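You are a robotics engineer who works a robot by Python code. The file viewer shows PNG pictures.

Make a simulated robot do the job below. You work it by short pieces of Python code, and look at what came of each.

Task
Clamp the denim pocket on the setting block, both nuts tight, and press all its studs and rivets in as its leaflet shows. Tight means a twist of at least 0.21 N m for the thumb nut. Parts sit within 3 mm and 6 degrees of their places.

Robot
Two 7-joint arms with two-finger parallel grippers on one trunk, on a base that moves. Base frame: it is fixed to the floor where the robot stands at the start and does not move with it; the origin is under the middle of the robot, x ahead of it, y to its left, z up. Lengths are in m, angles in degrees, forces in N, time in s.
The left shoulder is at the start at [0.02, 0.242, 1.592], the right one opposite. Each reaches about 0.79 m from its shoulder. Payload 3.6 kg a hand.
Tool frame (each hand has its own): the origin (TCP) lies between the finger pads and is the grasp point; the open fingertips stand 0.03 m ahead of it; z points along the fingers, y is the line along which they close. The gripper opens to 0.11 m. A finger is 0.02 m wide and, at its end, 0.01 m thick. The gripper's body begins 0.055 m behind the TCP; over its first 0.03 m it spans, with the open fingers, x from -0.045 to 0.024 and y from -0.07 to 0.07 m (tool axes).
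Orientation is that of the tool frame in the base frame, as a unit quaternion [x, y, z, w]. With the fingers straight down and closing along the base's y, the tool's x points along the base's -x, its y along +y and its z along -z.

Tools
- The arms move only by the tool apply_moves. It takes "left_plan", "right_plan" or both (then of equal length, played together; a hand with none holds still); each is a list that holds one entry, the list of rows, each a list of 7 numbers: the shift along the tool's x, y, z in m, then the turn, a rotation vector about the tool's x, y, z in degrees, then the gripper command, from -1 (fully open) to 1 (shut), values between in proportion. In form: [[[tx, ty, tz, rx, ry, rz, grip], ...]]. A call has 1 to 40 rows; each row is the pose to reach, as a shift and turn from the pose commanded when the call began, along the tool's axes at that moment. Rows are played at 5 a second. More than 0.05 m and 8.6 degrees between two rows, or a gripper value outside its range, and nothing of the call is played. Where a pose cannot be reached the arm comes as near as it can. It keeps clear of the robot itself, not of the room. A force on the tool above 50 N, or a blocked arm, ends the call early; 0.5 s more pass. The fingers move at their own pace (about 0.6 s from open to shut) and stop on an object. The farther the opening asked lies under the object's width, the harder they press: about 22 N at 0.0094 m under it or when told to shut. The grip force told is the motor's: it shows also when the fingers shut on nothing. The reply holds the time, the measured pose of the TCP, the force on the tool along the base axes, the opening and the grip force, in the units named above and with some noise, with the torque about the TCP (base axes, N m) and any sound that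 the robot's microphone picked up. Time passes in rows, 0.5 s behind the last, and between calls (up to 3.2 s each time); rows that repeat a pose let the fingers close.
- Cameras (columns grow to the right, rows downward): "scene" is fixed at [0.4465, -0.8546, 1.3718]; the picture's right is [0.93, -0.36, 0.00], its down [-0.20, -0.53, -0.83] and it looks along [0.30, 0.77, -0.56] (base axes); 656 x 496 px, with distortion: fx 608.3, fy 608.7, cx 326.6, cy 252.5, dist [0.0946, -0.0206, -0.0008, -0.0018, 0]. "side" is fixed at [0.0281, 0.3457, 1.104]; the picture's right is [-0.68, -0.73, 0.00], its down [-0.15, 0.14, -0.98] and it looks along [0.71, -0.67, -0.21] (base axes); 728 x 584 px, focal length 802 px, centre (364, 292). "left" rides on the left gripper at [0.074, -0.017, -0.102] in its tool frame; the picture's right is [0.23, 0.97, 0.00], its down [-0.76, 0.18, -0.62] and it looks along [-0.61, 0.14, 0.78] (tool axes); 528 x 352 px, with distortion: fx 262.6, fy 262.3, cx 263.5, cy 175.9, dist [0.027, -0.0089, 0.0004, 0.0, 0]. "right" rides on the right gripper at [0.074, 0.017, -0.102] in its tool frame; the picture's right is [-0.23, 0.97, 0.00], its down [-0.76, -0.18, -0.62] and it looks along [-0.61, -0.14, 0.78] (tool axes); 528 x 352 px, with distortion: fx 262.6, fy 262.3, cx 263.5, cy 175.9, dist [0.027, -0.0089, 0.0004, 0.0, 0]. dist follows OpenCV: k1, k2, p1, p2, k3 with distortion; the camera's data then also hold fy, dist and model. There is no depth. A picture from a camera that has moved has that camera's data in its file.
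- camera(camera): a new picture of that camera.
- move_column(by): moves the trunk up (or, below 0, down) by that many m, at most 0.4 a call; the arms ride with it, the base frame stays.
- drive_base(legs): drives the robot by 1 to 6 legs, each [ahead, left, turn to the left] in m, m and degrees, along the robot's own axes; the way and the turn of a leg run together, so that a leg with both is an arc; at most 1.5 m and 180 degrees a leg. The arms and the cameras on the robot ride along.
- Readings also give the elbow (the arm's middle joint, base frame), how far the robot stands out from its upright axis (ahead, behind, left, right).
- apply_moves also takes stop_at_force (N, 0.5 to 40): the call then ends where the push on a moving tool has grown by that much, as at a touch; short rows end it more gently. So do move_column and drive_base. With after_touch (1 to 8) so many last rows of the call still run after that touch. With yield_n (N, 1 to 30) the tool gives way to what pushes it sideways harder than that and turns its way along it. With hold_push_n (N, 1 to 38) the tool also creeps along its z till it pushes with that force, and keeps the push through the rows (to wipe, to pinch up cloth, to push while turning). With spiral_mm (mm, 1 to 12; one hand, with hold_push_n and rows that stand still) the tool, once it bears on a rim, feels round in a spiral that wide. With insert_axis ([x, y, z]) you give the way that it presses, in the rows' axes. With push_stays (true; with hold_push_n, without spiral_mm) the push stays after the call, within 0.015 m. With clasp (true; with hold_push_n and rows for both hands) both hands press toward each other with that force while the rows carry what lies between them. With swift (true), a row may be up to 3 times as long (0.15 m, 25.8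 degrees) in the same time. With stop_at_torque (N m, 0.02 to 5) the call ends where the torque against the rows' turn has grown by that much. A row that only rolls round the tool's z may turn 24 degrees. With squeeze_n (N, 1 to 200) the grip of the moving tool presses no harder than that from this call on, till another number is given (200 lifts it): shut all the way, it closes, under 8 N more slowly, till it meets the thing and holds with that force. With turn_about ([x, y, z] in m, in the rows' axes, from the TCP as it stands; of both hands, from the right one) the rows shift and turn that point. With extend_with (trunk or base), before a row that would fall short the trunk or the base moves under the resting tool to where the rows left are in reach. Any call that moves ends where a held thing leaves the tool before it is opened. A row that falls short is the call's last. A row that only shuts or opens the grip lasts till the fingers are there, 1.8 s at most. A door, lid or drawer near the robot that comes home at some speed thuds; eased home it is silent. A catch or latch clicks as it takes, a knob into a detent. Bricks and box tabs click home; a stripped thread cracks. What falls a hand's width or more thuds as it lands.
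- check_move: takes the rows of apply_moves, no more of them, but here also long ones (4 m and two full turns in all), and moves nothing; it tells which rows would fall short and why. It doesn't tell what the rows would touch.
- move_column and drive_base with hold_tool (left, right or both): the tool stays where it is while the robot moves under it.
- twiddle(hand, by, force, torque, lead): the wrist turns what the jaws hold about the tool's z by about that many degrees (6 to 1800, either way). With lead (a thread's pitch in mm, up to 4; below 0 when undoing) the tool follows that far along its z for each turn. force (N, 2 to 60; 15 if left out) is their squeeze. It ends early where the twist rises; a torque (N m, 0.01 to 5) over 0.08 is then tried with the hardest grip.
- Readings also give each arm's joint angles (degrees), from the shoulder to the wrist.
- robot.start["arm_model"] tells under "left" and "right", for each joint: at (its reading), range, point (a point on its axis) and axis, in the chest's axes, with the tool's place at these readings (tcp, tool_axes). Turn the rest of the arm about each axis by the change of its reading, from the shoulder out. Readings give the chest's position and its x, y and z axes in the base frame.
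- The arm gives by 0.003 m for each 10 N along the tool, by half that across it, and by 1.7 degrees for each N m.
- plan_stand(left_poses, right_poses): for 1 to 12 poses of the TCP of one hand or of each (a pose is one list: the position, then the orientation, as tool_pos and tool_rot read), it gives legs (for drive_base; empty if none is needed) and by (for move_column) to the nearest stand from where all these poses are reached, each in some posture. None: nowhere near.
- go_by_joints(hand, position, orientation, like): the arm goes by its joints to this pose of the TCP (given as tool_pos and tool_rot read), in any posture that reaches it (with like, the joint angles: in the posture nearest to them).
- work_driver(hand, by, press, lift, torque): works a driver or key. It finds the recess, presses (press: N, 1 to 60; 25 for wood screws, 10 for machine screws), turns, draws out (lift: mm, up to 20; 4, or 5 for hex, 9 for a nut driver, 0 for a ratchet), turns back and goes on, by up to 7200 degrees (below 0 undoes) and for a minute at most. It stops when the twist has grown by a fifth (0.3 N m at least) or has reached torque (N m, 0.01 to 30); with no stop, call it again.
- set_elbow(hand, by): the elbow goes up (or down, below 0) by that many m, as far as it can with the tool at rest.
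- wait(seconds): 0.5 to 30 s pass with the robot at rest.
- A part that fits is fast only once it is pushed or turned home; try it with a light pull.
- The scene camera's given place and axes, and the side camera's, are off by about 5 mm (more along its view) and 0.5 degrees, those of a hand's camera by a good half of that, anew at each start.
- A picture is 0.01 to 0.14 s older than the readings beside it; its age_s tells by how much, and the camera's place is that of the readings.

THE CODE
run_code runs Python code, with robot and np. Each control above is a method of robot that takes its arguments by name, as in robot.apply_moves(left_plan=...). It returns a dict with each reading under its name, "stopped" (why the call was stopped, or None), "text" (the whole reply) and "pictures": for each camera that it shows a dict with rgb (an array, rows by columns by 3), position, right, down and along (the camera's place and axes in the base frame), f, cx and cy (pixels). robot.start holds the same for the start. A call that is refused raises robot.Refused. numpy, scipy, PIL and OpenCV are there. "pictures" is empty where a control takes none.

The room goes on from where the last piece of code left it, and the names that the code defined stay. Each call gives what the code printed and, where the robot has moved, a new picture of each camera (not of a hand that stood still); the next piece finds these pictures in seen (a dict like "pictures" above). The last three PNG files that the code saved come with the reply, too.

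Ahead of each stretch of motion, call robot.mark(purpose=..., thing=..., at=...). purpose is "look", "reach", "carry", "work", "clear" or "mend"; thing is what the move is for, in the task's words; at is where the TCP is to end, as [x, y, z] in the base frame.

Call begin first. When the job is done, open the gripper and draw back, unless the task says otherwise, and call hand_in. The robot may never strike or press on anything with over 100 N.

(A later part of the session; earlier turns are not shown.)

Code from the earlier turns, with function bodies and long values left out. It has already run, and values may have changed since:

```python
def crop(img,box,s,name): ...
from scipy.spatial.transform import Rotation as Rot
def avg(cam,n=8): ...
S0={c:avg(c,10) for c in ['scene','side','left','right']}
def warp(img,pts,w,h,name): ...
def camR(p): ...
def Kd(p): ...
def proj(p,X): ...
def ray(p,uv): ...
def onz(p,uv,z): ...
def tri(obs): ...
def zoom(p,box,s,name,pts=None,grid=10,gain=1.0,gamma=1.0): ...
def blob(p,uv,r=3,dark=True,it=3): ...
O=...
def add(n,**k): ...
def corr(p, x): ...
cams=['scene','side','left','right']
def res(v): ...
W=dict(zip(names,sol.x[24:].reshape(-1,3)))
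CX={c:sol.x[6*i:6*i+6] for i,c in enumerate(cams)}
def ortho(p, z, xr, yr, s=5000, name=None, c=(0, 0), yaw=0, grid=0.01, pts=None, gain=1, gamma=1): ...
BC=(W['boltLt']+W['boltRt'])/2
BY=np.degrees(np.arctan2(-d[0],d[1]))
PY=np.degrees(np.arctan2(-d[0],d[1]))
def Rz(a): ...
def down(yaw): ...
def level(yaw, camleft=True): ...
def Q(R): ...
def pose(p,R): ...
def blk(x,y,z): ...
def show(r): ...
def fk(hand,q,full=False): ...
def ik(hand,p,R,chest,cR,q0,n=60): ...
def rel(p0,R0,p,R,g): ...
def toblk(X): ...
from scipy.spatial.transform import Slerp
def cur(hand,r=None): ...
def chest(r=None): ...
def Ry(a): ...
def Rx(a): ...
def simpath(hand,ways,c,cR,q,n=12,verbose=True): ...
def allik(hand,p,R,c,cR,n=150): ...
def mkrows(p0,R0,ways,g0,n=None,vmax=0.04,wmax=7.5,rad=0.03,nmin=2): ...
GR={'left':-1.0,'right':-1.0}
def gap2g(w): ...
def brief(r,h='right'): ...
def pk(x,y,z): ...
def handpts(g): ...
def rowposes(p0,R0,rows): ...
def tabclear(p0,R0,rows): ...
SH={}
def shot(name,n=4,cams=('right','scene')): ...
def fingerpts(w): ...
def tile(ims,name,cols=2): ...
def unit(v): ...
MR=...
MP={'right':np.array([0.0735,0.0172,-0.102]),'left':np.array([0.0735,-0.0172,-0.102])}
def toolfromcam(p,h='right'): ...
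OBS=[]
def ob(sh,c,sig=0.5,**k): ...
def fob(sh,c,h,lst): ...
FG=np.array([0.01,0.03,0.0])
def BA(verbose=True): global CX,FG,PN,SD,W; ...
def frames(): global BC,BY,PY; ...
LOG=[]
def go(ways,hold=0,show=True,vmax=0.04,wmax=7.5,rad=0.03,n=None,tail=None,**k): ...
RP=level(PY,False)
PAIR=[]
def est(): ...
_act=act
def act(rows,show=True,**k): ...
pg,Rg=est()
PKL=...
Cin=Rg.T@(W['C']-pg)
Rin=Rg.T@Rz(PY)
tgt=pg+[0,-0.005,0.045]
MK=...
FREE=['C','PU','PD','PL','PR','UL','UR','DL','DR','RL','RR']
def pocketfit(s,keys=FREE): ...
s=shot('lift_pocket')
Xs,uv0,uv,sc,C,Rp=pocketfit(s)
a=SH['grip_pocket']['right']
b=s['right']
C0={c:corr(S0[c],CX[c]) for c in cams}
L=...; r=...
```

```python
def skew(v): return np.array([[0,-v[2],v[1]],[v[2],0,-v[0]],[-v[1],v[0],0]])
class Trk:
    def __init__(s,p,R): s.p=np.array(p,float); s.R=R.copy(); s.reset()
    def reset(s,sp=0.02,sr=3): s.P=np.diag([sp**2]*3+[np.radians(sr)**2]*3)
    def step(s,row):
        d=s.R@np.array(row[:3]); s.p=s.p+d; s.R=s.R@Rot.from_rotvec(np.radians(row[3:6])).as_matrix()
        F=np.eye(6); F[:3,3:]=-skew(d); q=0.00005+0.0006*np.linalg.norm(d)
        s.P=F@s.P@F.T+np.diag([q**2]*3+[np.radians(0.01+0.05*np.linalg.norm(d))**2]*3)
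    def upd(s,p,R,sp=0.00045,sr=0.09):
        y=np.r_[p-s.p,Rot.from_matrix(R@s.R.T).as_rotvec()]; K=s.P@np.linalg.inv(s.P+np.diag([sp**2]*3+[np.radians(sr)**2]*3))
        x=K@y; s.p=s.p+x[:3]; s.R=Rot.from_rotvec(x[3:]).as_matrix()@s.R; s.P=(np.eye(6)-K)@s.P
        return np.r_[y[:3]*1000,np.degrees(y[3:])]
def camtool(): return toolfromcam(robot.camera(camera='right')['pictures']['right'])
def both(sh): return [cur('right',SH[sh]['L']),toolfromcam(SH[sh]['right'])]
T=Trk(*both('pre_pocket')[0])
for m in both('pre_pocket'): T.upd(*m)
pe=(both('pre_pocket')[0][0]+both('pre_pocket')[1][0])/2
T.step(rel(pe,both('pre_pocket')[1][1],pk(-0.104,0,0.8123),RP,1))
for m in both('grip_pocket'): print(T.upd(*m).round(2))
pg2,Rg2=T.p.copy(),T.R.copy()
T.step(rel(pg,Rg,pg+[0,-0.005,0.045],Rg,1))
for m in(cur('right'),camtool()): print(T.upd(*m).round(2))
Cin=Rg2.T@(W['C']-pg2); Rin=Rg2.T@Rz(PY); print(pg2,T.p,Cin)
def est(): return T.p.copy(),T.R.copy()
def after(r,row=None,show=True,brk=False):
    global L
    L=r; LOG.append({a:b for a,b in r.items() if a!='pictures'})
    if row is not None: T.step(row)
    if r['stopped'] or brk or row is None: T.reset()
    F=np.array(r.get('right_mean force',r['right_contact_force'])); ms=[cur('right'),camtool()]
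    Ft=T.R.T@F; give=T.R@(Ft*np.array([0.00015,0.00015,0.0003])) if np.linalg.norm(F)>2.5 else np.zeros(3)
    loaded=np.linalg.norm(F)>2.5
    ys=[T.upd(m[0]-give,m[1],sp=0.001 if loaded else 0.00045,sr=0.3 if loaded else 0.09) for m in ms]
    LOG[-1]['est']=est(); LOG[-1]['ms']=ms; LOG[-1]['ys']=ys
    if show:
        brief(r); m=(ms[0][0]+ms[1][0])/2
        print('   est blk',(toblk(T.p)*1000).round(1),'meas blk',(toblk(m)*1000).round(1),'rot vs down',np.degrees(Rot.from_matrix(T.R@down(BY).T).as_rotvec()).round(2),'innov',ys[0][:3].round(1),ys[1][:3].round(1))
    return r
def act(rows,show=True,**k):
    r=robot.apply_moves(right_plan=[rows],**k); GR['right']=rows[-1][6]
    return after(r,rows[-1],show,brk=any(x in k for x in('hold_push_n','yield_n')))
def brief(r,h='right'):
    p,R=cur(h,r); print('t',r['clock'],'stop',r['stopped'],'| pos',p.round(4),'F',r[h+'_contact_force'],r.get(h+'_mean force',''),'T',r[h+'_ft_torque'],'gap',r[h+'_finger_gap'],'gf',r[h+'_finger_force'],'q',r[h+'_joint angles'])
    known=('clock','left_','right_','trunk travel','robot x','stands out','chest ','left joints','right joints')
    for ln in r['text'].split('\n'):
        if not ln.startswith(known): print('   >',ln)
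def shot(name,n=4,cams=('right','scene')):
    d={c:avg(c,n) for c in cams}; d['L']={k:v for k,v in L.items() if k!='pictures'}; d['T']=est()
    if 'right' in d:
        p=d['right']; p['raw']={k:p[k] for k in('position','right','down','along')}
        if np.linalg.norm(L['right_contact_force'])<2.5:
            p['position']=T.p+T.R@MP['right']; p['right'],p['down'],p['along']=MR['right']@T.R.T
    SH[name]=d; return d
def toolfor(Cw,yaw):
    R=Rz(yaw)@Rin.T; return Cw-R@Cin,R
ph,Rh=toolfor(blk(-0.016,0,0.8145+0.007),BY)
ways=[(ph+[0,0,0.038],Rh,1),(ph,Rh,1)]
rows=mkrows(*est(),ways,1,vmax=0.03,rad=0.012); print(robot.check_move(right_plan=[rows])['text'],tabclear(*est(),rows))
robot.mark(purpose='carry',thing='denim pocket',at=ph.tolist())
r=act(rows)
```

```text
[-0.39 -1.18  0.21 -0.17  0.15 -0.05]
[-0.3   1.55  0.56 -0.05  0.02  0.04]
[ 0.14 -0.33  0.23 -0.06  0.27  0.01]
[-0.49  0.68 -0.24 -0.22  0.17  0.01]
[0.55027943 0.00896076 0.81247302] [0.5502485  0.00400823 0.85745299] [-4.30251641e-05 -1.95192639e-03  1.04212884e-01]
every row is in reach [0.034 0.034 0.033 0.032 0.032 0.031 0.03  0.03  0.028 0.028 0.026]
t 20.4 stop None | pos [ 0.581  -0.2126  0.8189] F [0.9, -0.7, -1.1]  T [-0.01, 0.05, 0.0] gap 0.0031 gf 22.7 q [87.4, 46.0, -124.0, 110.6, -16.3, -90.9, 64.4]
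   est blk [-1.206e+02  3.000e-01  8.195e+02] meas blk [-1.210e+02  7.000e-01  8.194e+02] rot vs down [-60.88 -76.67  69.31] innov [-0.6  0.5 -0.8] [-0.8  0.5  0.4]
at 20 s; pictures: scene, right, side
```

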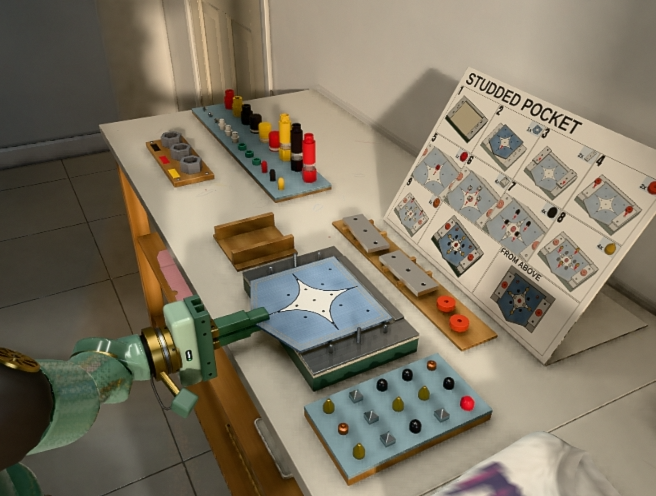

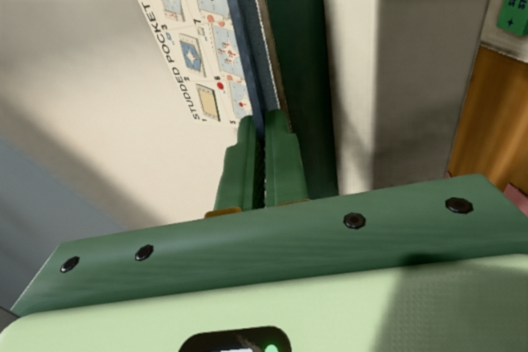

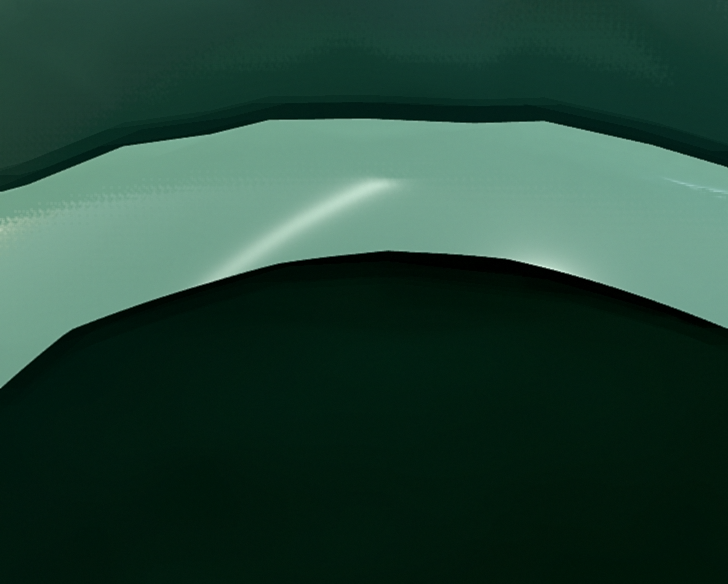

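```python
s=shot('hover_pocket',6)
Xs,uv0,uv,sc,C,Rp=pocketfit(s); print((uv-uv0).round(2)); print('pred',toblk(C)*1000, np.degrees(Rot.from_matrix(Rp@Rz(-BY)).as_rotvec()))
def fit2d(A,B):
    # B = Rz(a) A + t
    a0,b0=A.mean(0),B.mean(0); A_,B_=A-a0,B-b0
    a=np.arctan2((A_[:,0]*B_[:,1]-A_[:,1]*B_[:,0]).sum(),(A_*B_).sum()); R=Rz(np.degrees(a))[:2,:2]; t=b0-R@a0
    return t,np.degrees(a),B-(A@R.T+t),np.sqrt((B_**2).sum()/(A_**2).sum())
Xb=np.array([toblk(x) for x in onz(sc,uv,C[2])])[:,:2]; A=np.array([MK[k] for k in FREE])*0.02805
t,a,e,scl=fit2d(A,Xb); print(t*1000,a,(e*1000).round(1),scl)
hr=corr(s['right'],CX['right'])
pp=[blk(-0.0805,y,z) for y in(-0.02,0,0.02,0.05,0.122) for z in(0.8105,0.781)]
zoom(hr,(215,0,355,200),6,'a.png',gamma=0.55,pts=proj(hr,pp))
zoom(sc,(235,235,425,400),7,'b.png')
```

```text
[[-0.   -0.58]
 [ 0.07 -0.48]
 [-0.08 -0.65]
 [ 0.   -0.65]
 [ 0.04 -0.72]
 [-0.06 -0.45]
 [ 0.04 -0.71]
 [-0.03 -0.55]
 [-0.1  -0.75]
 [ 0.01 -0.41]
 [ 0.16 -0.48]]
pred [-1.64045392e+01  1.77496772e-01  8.21348162e+02] [ 0.01116558 -0.00173105 -0.04688177]
[-15.78101631   1.37186974] -0.12516462225889338 [[-0.  -0. ]
 [ 0.  -0.2]
 [-0.1  0.1]
 [ 0.   0.2]
 [ 0.2  0.2]
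 [-0.2 -0.1]
 [ 0.2  0.2]
 [-0.2 -0.1]
 [-0.   0.2]
 [-0.2 -0.2]
 [ 0.2 -0.3]] 1.0001478579476053
at 20 s; pictures: a.png, b.png
```

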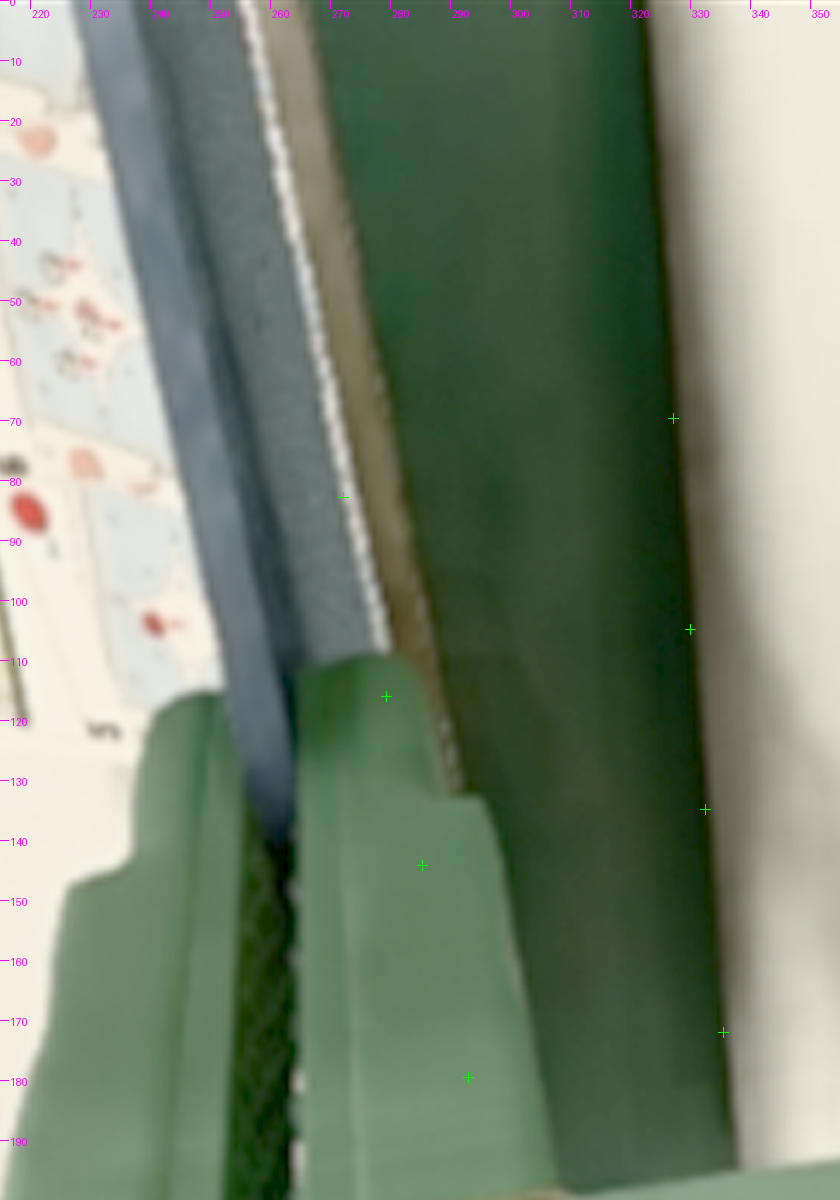

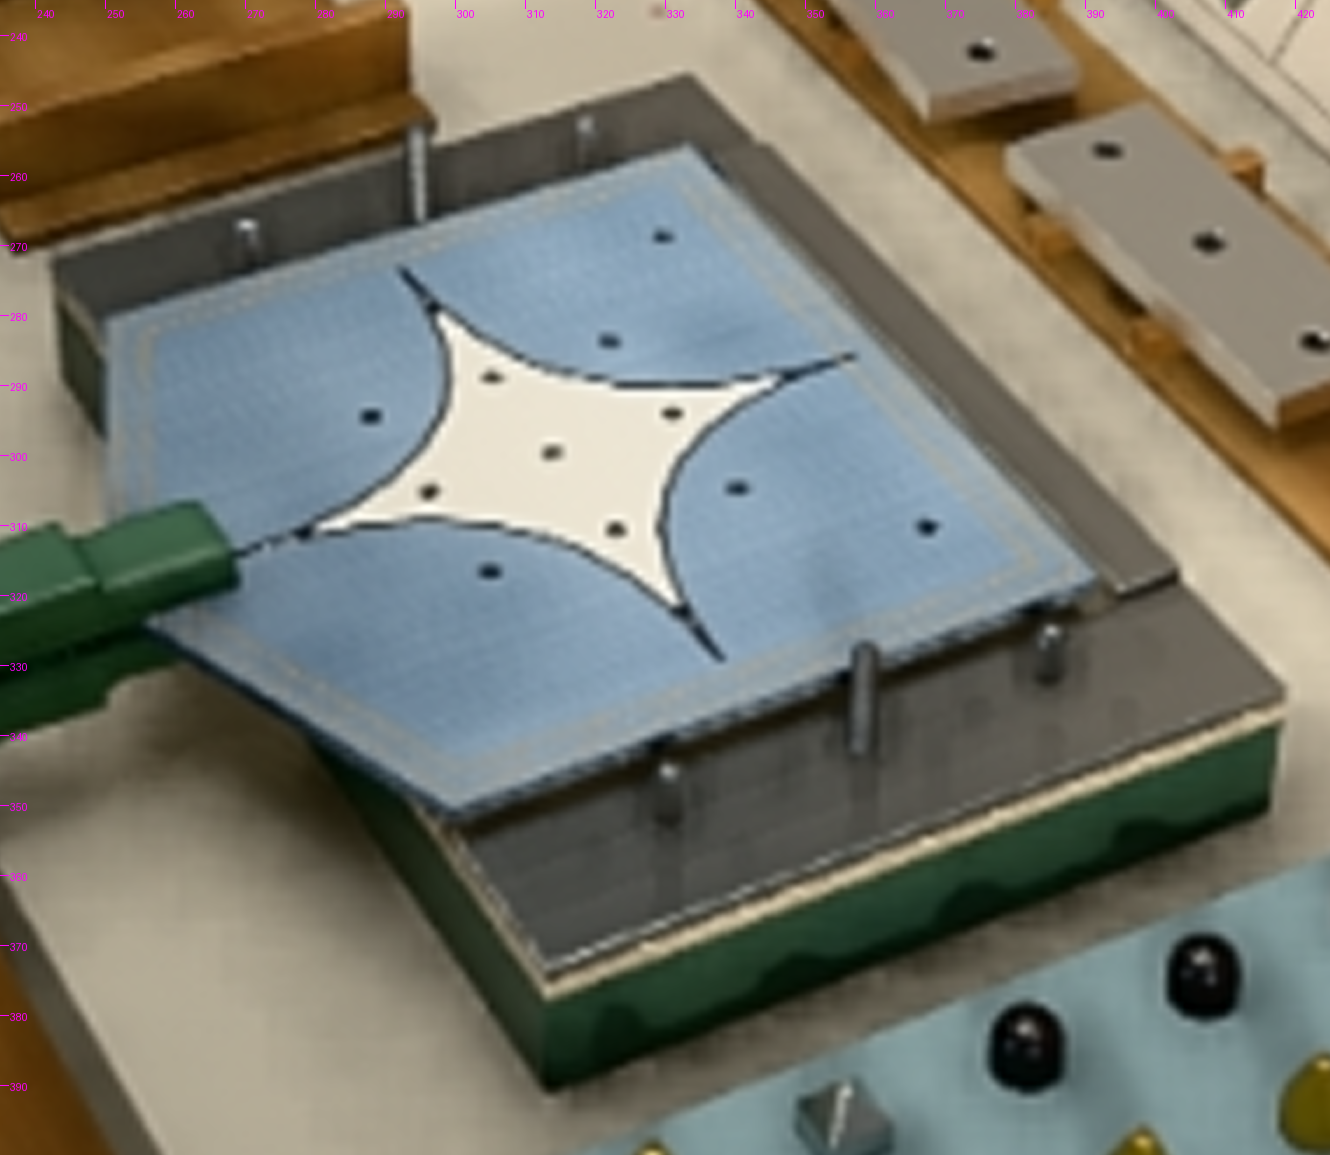

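```python
def bv(x,y,z): return Rz(BY)@np.array([x,y,z])
pt,Rt=toolfor(blk(-0.014,-0.0004,0.8135),BY+0.05)
robot.mark(purpose='carry',thing='denim pocket',at=pt.tolist())
r=go([(pt,Rt,1)],vmax=0.002,n=5,hold=2,stop_at_force=4)
s=shot('low_pocket',4); Xs,uv0,uv,sc,C,Rp=pocketfit(s); print((uv-uv0).round(2)); print(toblk(C)*1000)
Xb=np.array([toblk(x) for x in onz(sc,uv,0.8145)])[:,:2]; t,a,e,scl=fit2d(A,Xb); print(t*1000,a,scl)
zoom(s['right'],(215,0,355,200),6,'a.png',gamma=0.55); zoom(sc,(235,235,425,400),7,'b.png')
```

```text
t 21.9 stop None | pos [ 0.584  -0.2143  0.8124] F [-1.7, -0.5, -0.9] [0.06, -0.06, -0.37] T [-0.02, 0.07, 0.02] gap 0.0031 gf 22.1 q [86.5, 45.4, -123.9, 109.1, -16.8, -90.6, 65.1]
   est blk [-1.182e+02 -6.000e-01  8.119e+02] meas blk [-118.1   -0.9  812.3] rot vs down [-60.87 -76.7   69.37] innov [ 0.3 -0.9  0.7] [-0.   0.4  0.4]
[[-0.3  -0.76]
 [-0.36 -0.83]
 [-0.44 -1.16]
 [-0.43 -0.82]
 [-0.47 -0.81]
 [-0.3  -0.66]
 [-0.4  -0.83]
 [-0.44 -0.97]
 [-0.76 -0.96]
 [-0.24 -0.56]
 [-0.32 -0.82]]
[-1.39985708e+01 -5.92146940e-01  8.13720114e+02]
[-14.08403122   0.56957196] -0.2440154358370018 0.9985408814425738
at 22 s; pictures: scene, right, side, a.png, b.png
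```

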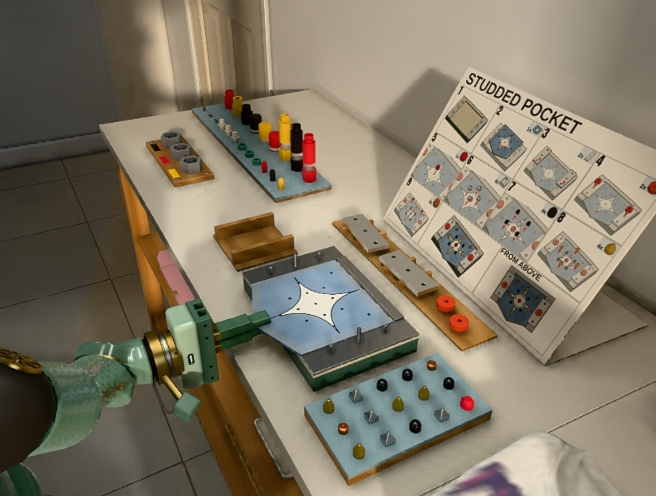

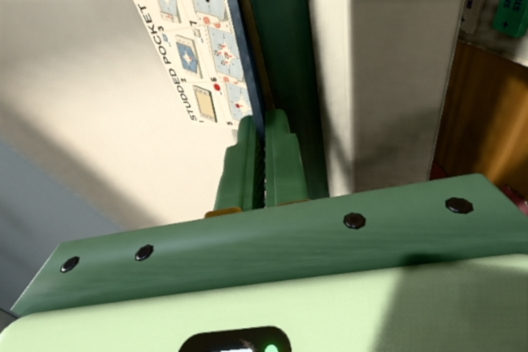

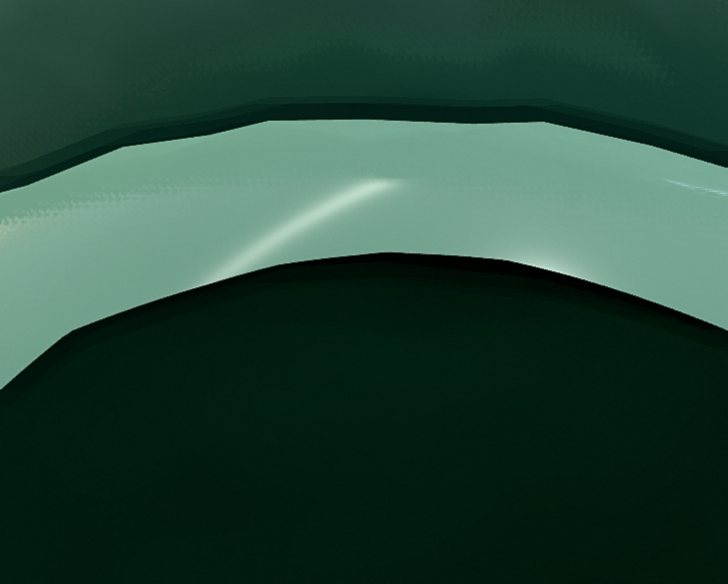

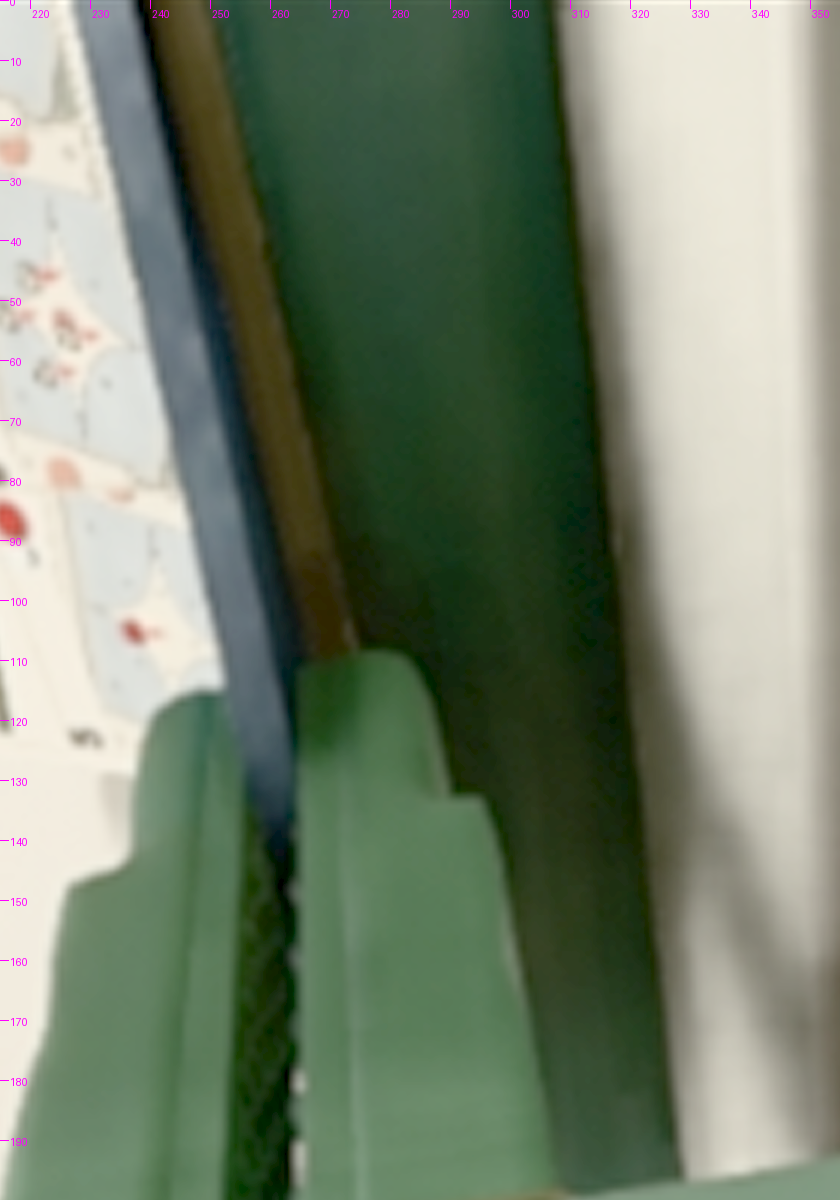

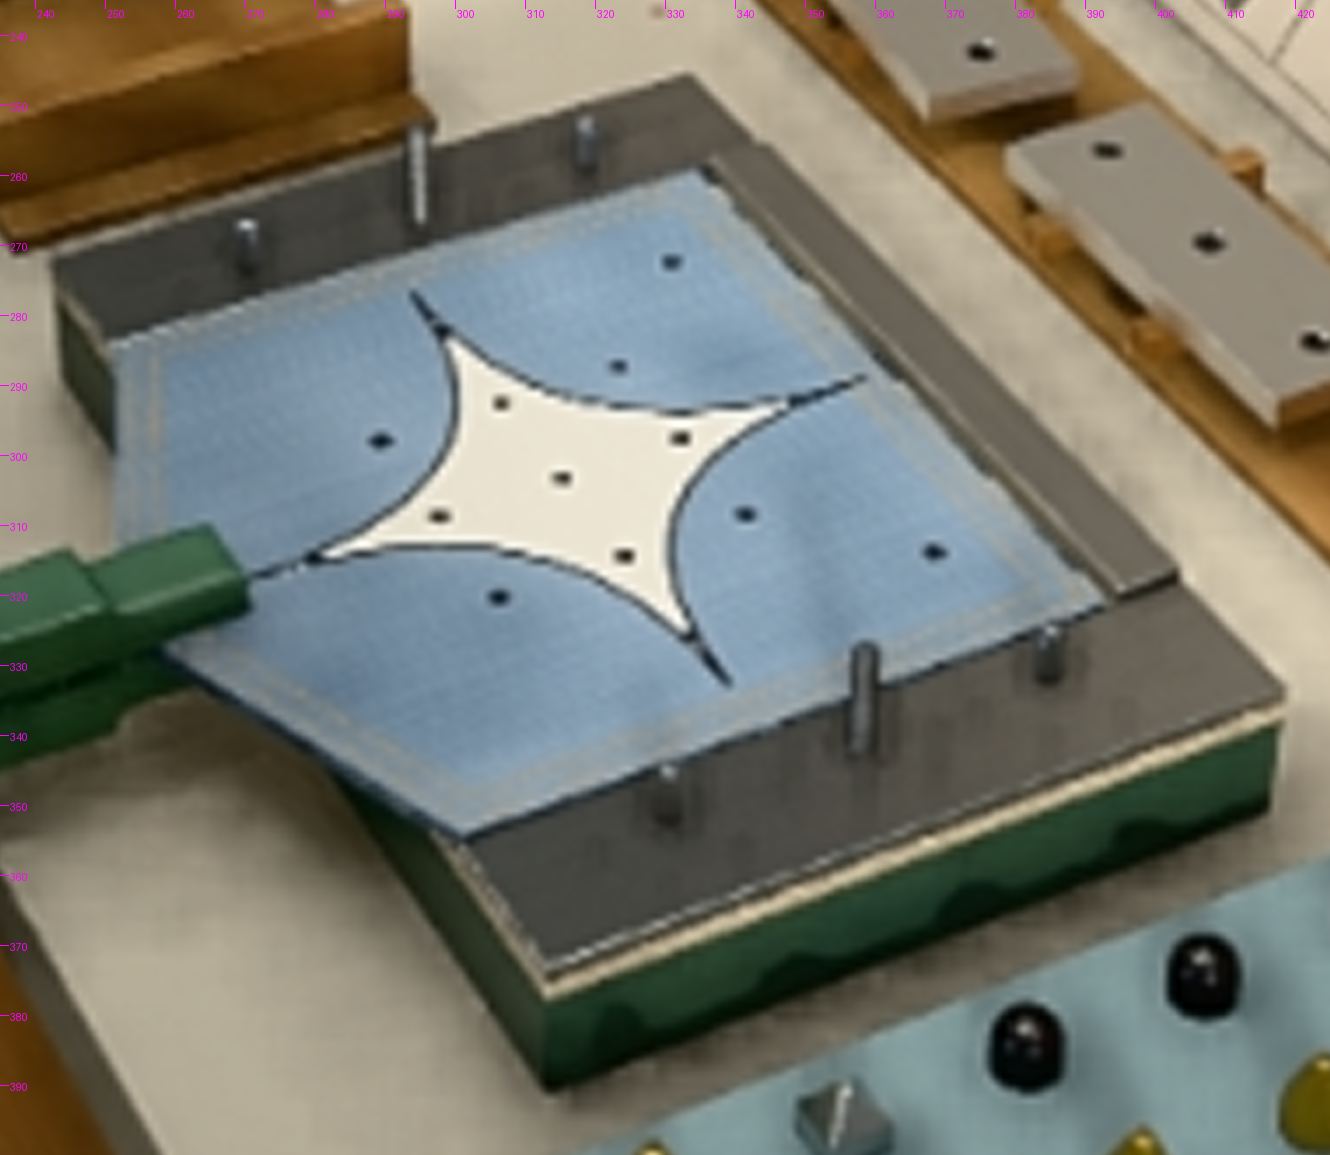

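```python
p,R=est(); pt=p+bv(0.005,0,-0.0004)
robot.mark(purpose='carry',thing='denim pocket',at=pt.tolist())
r=go([(pt,R,1)],n=6,hold=2,stop_at_force=2.5)
s=shot('home_pocket',4); Xs,uv0,uv,sc,C,Rp=pocketfit(s); print(toblk(C)*1000)
Xb=np.array([toblk(x) for x in onz(sc,uv,0.8145)])[:,:2]; t,a,e,scl=fit2d(A,Xb); print(t*1000,a,scl)
zoom(sc,(235,235,425,400),7,'b.png')
```

```text
t 23.7 stop stopped in row 6 (right hand): the force on the tool changed by as much as was asked; the commanded pose now lies on the row's line, as far along as the tool got | pos [ 0.5872 -0.2127  0.812 ] F [-1.4, 0.2, -0.2]  T [0.02, -0.03, 0.02] gap 0.0031 gf 21.7 q [86.4, 45.0, -123.6, 108.3, -17.0, -90.2, 65.2]
   > stopped in row 6 (right hand): the force on the tool changed by as much as was asked; the commanded pose now lies on the row's line, as far along as the tool got
   est blk [-1.149e+02  2.000e-01  8.116e+02] meas blk [-1.149e+02  2.000e-01  8.116e+02] rot vs down [-60.87 -76.65  69.21] innov [-1.4  0.2  0.5] [-0.6  0.7 -0.7]
[-1.06804080e+01 -2.20654679e-02  8.13454150e+02]
[-11.03840772   0.36777389] -0.22071213457262567 0.9985358914729004
at 24 s; pictures: scene, right, side, b.png
```

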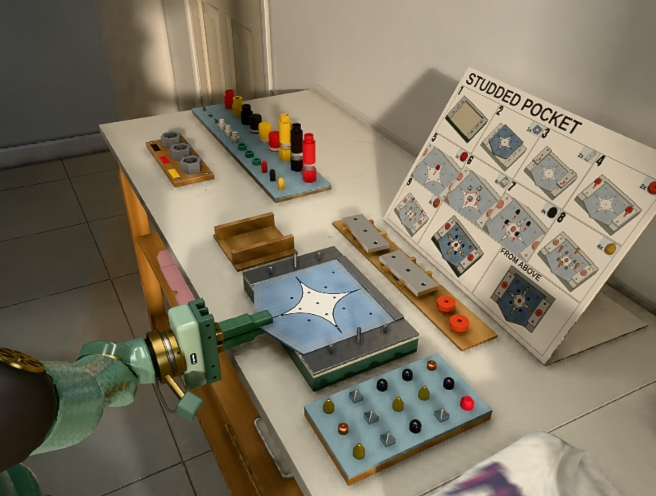

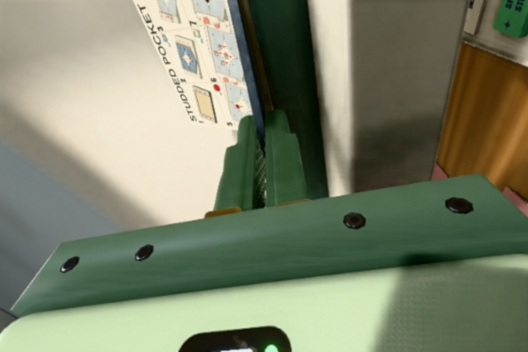

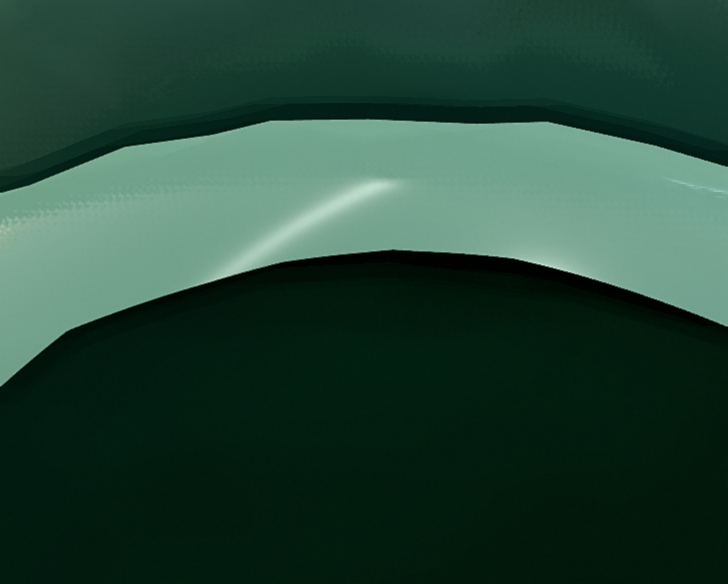

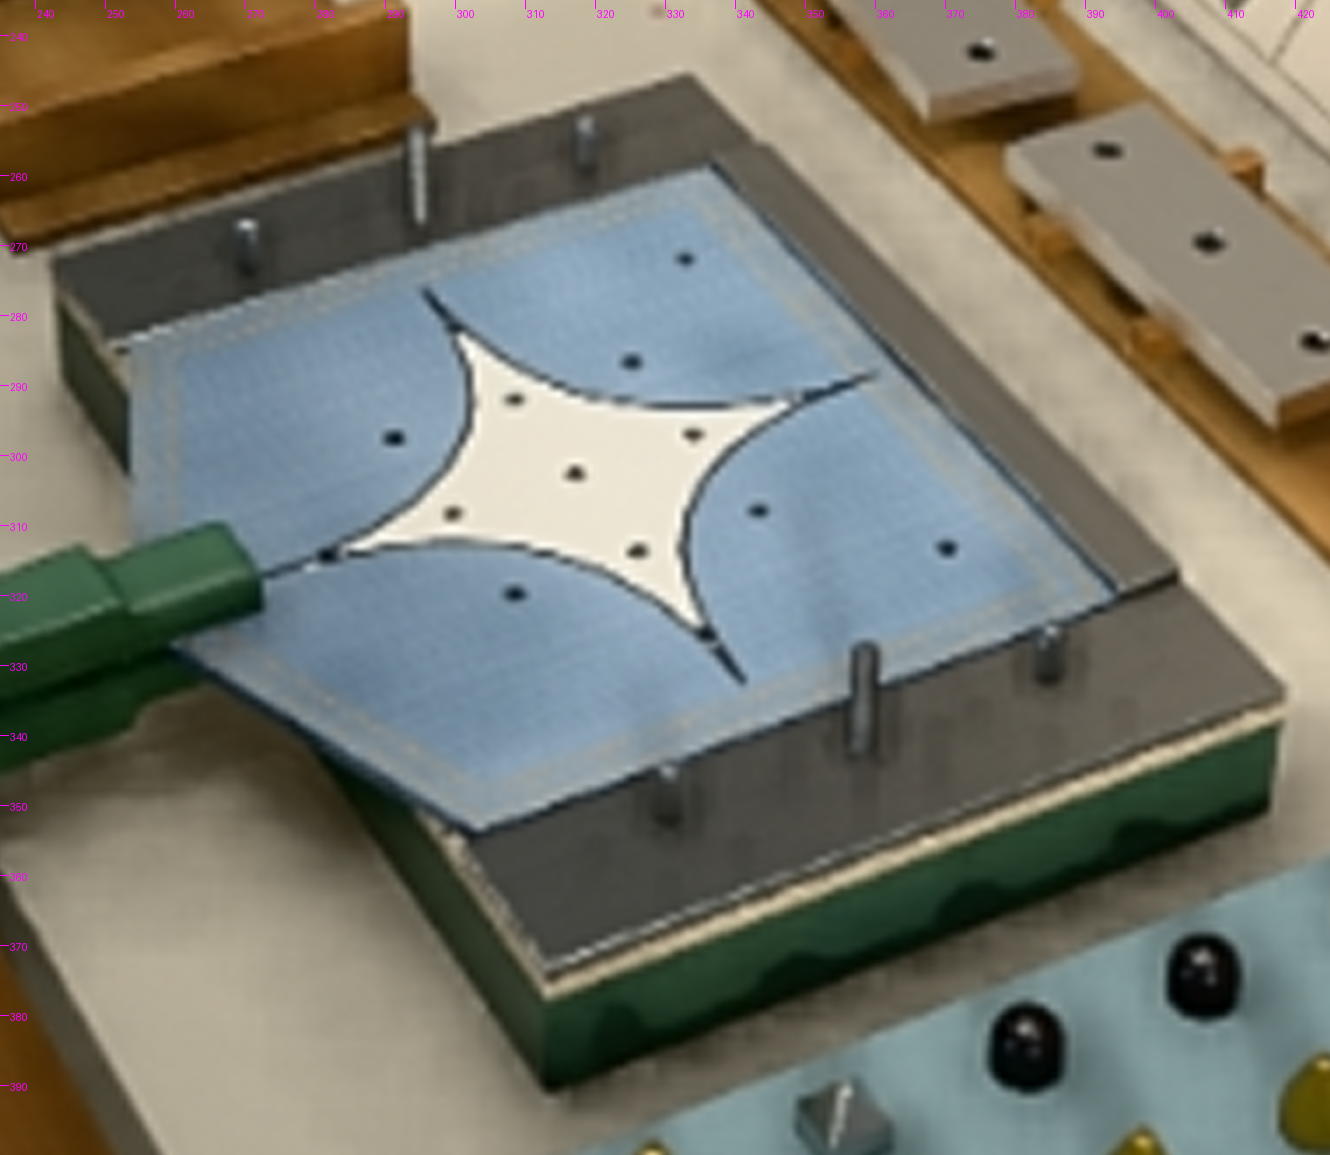

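```python
print(proj(C0['scene'],[[0.2,0,0.5],[0.3,0,0.5],[0.2,0,0.3],[0.3,0,0.3],[0.3,0,0.1],[0.25,0,0.7]]).round(0))
c,cR=chest()
def standchest(bx,by,h):
    return np.array([bx,by,0])+Rz(h)@c, Rz(h)@cR
d=W['A0']-W['A2']; YA=np.degrees(np.arctan2(-d[0],d[1])); d=W['B0']-W['B2']; YB=np.degrees(np.arctan2(-d[0],d[1])); print(YA,YB)
for st in[(0.20,0.04,6.6),(0.22,0.05,6.6)]:
    c2,cR2=standchest(*st); print(st,toblk([st[0],st[1],0]))
    q=np.array([75,50,-80,60,90,-70,-30.])
    ws=[(W['A1']+[0,0,0.11],down(90+YA)),(W['A1']+[0,0,0.024],down(90+YA)),(blk(0,0.098,0.88),down(BY)),(blk(0,0.098,0.84),down(BY)),(W['B1']+[0,0,0.024],down(90+YB)),(blk(0,-0.098,0.84),down(BY)),(W['nutA']+[0,0,0.024],down(BY)),(W['nutA']+[0,0,0.08],down(BY)),([0.8,-0.43,0.83],down(BY)),([0.645,-0.448,0.83],down(BY)),(blk(-0.066,0,0.84),down(BY))]
    q,e,el=ik('right',*ws[0],c2,cR2,q); print(q.round(0),e)
    simpath('right',ws,c2,cR2,q,n=5)
```

```text
[[  6. 444.]
 [ 70. 425.]
 [ 35. 513.]
 [ 93. 494.]
 [111. 552.]
 [  6. 349.]]
0.535630291686258 6.770371480937957
(0.2, 0.04, 6.6) [-0.47012941  0.29541032  0.        ]
[ 102.   21.  -82.   66.  125. -117.    0.] 0.0001278976823205574
   [ 0.845 -0.028  0.826] [  93.   20.  -82.   64.  113. -108.   -6.] err 0.0000/0.0000 elbow [ 0.639 -0.231  1.029]
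   [ 0.69  -0.102  0.88 ] [ 108.   48.  -98.  116.  122. -101.  100.] err 0.0001/0.0001 elbow [ 0.587 -0.371  1.099]
   [ 0.69  -0.102  0.84 ] [103.  48. -99. 116. 114. -98.  98.] err 0.0001/0.0001 elbow [ 0.588 -0.369  1.076]
   [ 0.86  -0.16   0.826] [  92.   36.  -81.   67.  114. -107.  -25.] err 0.0000/0.0000 elbow [ 0.615 -0.313  1.032]
   [ 0.712 -0.297  0.84 ] [ 96.  74. -91. 109. 116. -99.  65.] err 0.0000/0.0001 elbow [ 0.479 -0.464  1.07 ]
   [ 0.877 -0.25   0.826] [  96.   41.  -88.   59.  118. -100.   49.] err 0.0001/0.0001 elbow [ 0.604 -0.341  1.05 ]
   [ 0.877 -0.25   0.882] [ 102.   42.  -88.   61.  123. -108.   53.] err 0.0001/0.0001 elbow [ 0.604 -0.346  1.077]
   [ 0.8  -0.43  0.83] [ 93.  66. -86.  68. 118. -99.  32.] err 0.0000/0.0000 elbow [ 0.513 -0.442  1.058]
   [ 0.645 -0.448  0.83 ] [ 89.  96. -88. 105. 115. -91.  37.] err 0.0000/0.0000 elbow [ 0.368 -0.498  1.088]
   [ 0.635 -0.207  0.84 ] [  91.   71.  -87.  130.  113. -103.   91.] err 0.0000/0.0000 elbow [ 0.491 -0.456  1.058]
(0.22, 0.05, 6.6) [-0.44911054  0.30303968  0.        ]
[ 102.   25.  -83.   74.  126. -117.    4.] 0.00014291408312887567
   [ 0.845 -0.028  0.826] [  92.   24.  -83.   73.  113. -108.   -2.] err 0.0000/0.0000 elbow [ 0.654 -0.245  1.028]
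   [ 0.69  -0.102  0.88 ] [ 108.   51.  -98.  122.  121. -102.  102.] err 0.0001/0.0002 elbow [ 0.597 -0.375  1.098]
   [ 0.69  -0.102  0.84 ] [103.  51. -99. 121. 114. -98. 100.] err 0.0001/0.0001 elbow [ 0.598 -0.373  1.075]
   [ 0.86  -0.16   0.826] [  91.   40.  -82.   75.  114. -106.  -22.] err 0.0000/0.0000 elbow [ 0.624 -0.326  1.033]
   [ 0.712 -0.297  0.84 ] [ 96.  78. -91. 113. 115. -99.  65.] err 0.0000/0.0001 elbow [ 0.48  -0.463  1.072]
   [ 0.877 -0.25   0.826] [  96.   47.  -89.   67.  117. -100.   51.] err 0.0000/0.0000 elbow [ 0.609 -0.355  1.052]
   [ 0.877 -0.25   0.882] [ 102.   48.  -89.   69.  123. -108.   56.] err 0.0001/0.0001 elbow [ 0.609 -0.359  1.078]
   [ 0.8  -0.43  0.83] [ 92.  71. -86.  73. 118. -98.  32.] err 0.0000/0.0000 elbow [ 0.514 -0.445  1.062]
   [ 0.645 -0.448  0.83 ] [ 89. 100. -89. 107. 115. -90.  34.] err 0.0000/0.0000 elbow [ 0.368 -0.49   1.093]
   [ 0.635 -0.207  0.84 ] [  89.   75.  -86.  134.  112. -102.   91.] err 0.0000/0.0000 elbow [ 0.492 -0.457  1.061]
at 24 s; pictures: none, as the robot has not moved
```

```python
p,R=est(); back=p+bv(-0.038,0,0)
robot.mark(purpose='clear',thing='denim pocket',at=back.tolist())
g=gap2g(0.018)
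rows=[[0,0,0,0,0,0,g]]+mkrows(p,R,[(back,R,g)],g,vmax=0.02)
r=act(rows)
ST=(0.195,0.03,6.6)
tA=W['A1']+[0,0,0.095]; pp=Rz(-ST[2])@(tA-[ST[0],ST[1],0]); Rpp=down(90+YA-ST[2])
p,R=est(); sl=Slerp([0,1],Rot.from_matrix([R,Rpp]))
ways=[(p+[0,0.005,0.075],sl(0.25).as_matrix(),gap2g(0.03)),(pp,Rpp,gap2g(0.062))]
rows=mkrows(p,R,ways,g,rad=0.03); print(len(rows),robot.check_move(right_plan=[rows])['text'],tabclear(p,R,rows))
for pq,Rq,gq in rowposes(p,R,rows)[:8]:
    X=np.array([toblk(x) for x in pq+handpts(gq)[[0,1,4,5,16,17,20,21]]@Rq.T]); print(X[:,0].max().round(3),X[:,2].min().round(3))
```

```text
t 25.3 stop None | pos [ 0.5496 -0.2185  0.8121] F [-0.5, -0.7, 0.1]  T [0.01, -0.02, 0.01] gap 0.0183 gf 0.0 q [83.4, 48.9, -123.2, 115.1, -18.7, -94.7, 63.8]
   est blk [-1.53e+02 -2.00e-01  8.12e+02] meas blk [-1.531e+02 -5.000e-01  8.123e+02] rot vs down [-60.86 -76.65  69.26] innov [ 0.5 -1.8  0.5] [-0.8  1.   0.6]
15 every row is in reach [0.014 0.03  0.048 0.058 0.064 0.067 0.067 0.067 0.068 0.07  0.073 0.077
 0.082 0.086 0.087]
-0.122 0.797
-0.12 0.811
-0.118 0.828
-0.113 0.838
-0.106 0.844
-0.095 0.847
-0.082 0.847
-0.07 0.847
at 25 s; pictures: scene, right, side
```

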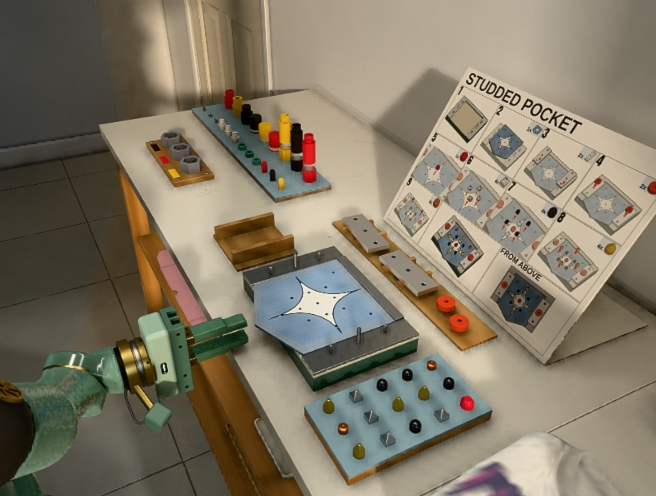

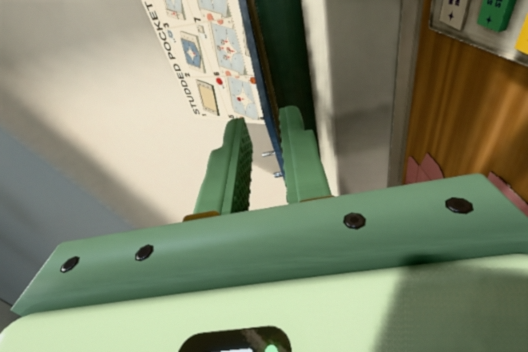

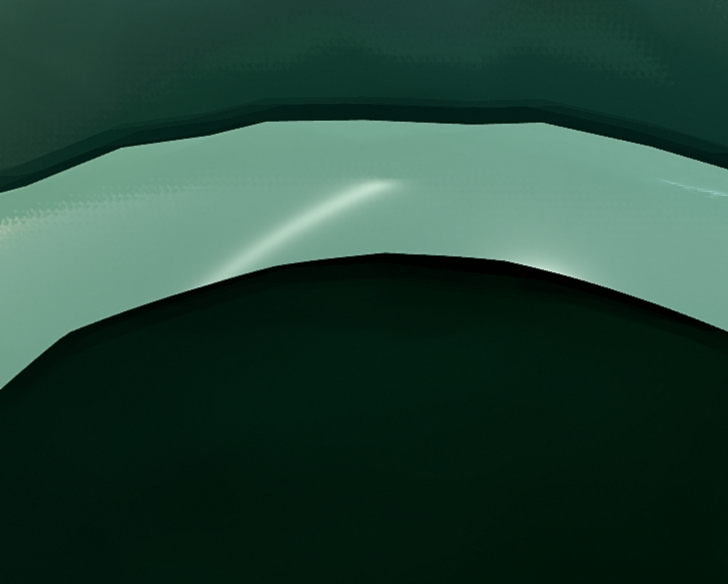

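```python
s=shot('released',8); sc=corr(s['scene'],CX['scene'])
uv0=proj(sc,[blk(-0.011+MK[k][0]*0.028,MK[k][1]*0.028+0.0003,0.8145) for k in FREE]); uv=np.array([blob(s['scene'],u,2.5) for u in uv0])
t,a,e,scl=fit2d(A,np.array([toblk(x) for x in onz(sc,uv,0.8145)])[:,:2]); print(t*1000,a,scl)
for k,u in zip(FREE,uv): OBS.append(('released','scene','m'+k,u,0.2)); W['m'+k]=onz(sc,u,0.8145)[0]
for k in('boltLt','boltRt'): print(k,O['scene'][k])
p,R=est(); ways=[(p+[0,0.005,0.085],sl(0.25).as_matrix(),gap2g(0.03)),(pp,Rpp,gap2g(0.062))]
robot.mark(purpose='reach',thing='left clamp bar',at=pp.tolist())
r=go(ways,rad=0.03)
```

```text
[-11.0636852    0.36706089] -0.23354546338171298 0.9992478784749471
boltLt (294.6, 252.7)
boltRt (358.6, 327.6)
t 29.1 stop None | pos [ 0.6382 -0.134   0.897 ] F [0.0, 0.4, -1.1]  T [0.01, 0.0, 0.02] gap 0.0619 gf 0.1 q [114.6, 17.0, -110.4, 63.4, 135.4, -95.0, -12.3]
   est blk [-54.2  73.2 897.4] meas blk [-54.7  72.8 897.6] rot vs down [-6.000e-02 -1.000e-02  7.736e+01] innov [-1.  -1.4 -0.3] [-0.5  0.3  1. ]
at 29 s; pictures: scene, right, side
```

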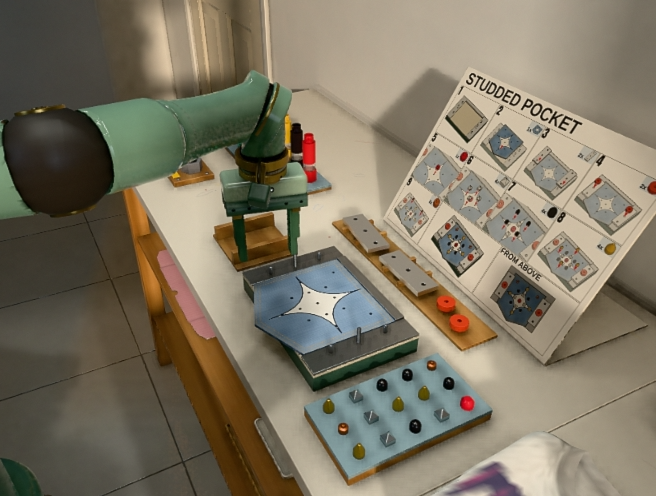

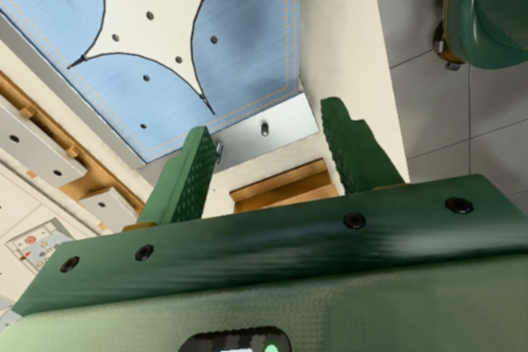

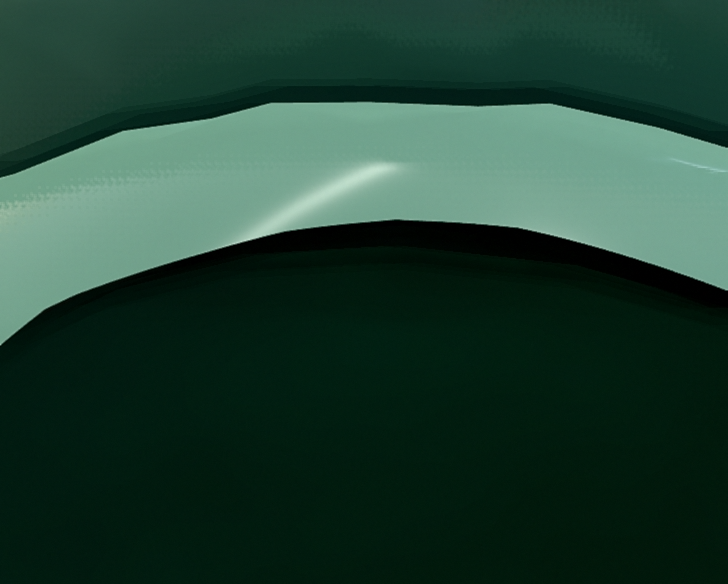

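```python
s=shot('over_block',6); hr=corr(s['right'],CX['right']); sc=corr(s['scene'],CX['scene'])
ks=['m'+k for k in FREE]+['pinLn','boltLt','boltLb','A0','A1','A2','B0','B1','B2']
uv=proj(hr,[W[k] for k in ks]); print(dict(zip(ks,uv.round(1).tolist())))
p,R=est(); w=L['right_finger_gap']/2+FG[2]; fp=p+np.array([(sx*FG[0],sy*w,FG[1]) for sx in(1,-1) for sy in(1,-1)])@R.T
zoom(hr,(0,0,350,230),4,'a.png',pts=np.r_[uv,proj(hr,fp)])
zoom(hr,(180,85,340,185),9,'b.png',gamma=0.7)
zoom(sc,(215,170,325,280),10,'c.png',pts=proj(sc,fp),gamma=0.7)
```

```text
{'mC': [148.2, 16.5], 'mPU': [114.0, 38.5], 'mPD': [186.4, -8.0], 'mPL': [177.6, 60.7], 'mPR': [112.8, -37.2], 'mUL': [144.8, 79.2], 'mUR': [76.3, -10.4], 'mDL': [213.3, 40.4], 'mDR': [153.2, -68.4], 'mRL': [141.4, 126.5], 'mRR': [-3.9, -40.0], 'pinLn': [264.4, 134.2], 'boltLt': [215.0, 163.8], 'boltLb': [218.7, 145.4], 'A0': [148.1, 249.9], 'A1': [125.9, 229.3], 'A2': [100.4, 205.1], 'B0': [55.9, 173.7], 'B1': [12.2, 139.7], 'B2': [-41.4, 97.1]}
at 29 s; pictures: a.png, b.png, c.png
```

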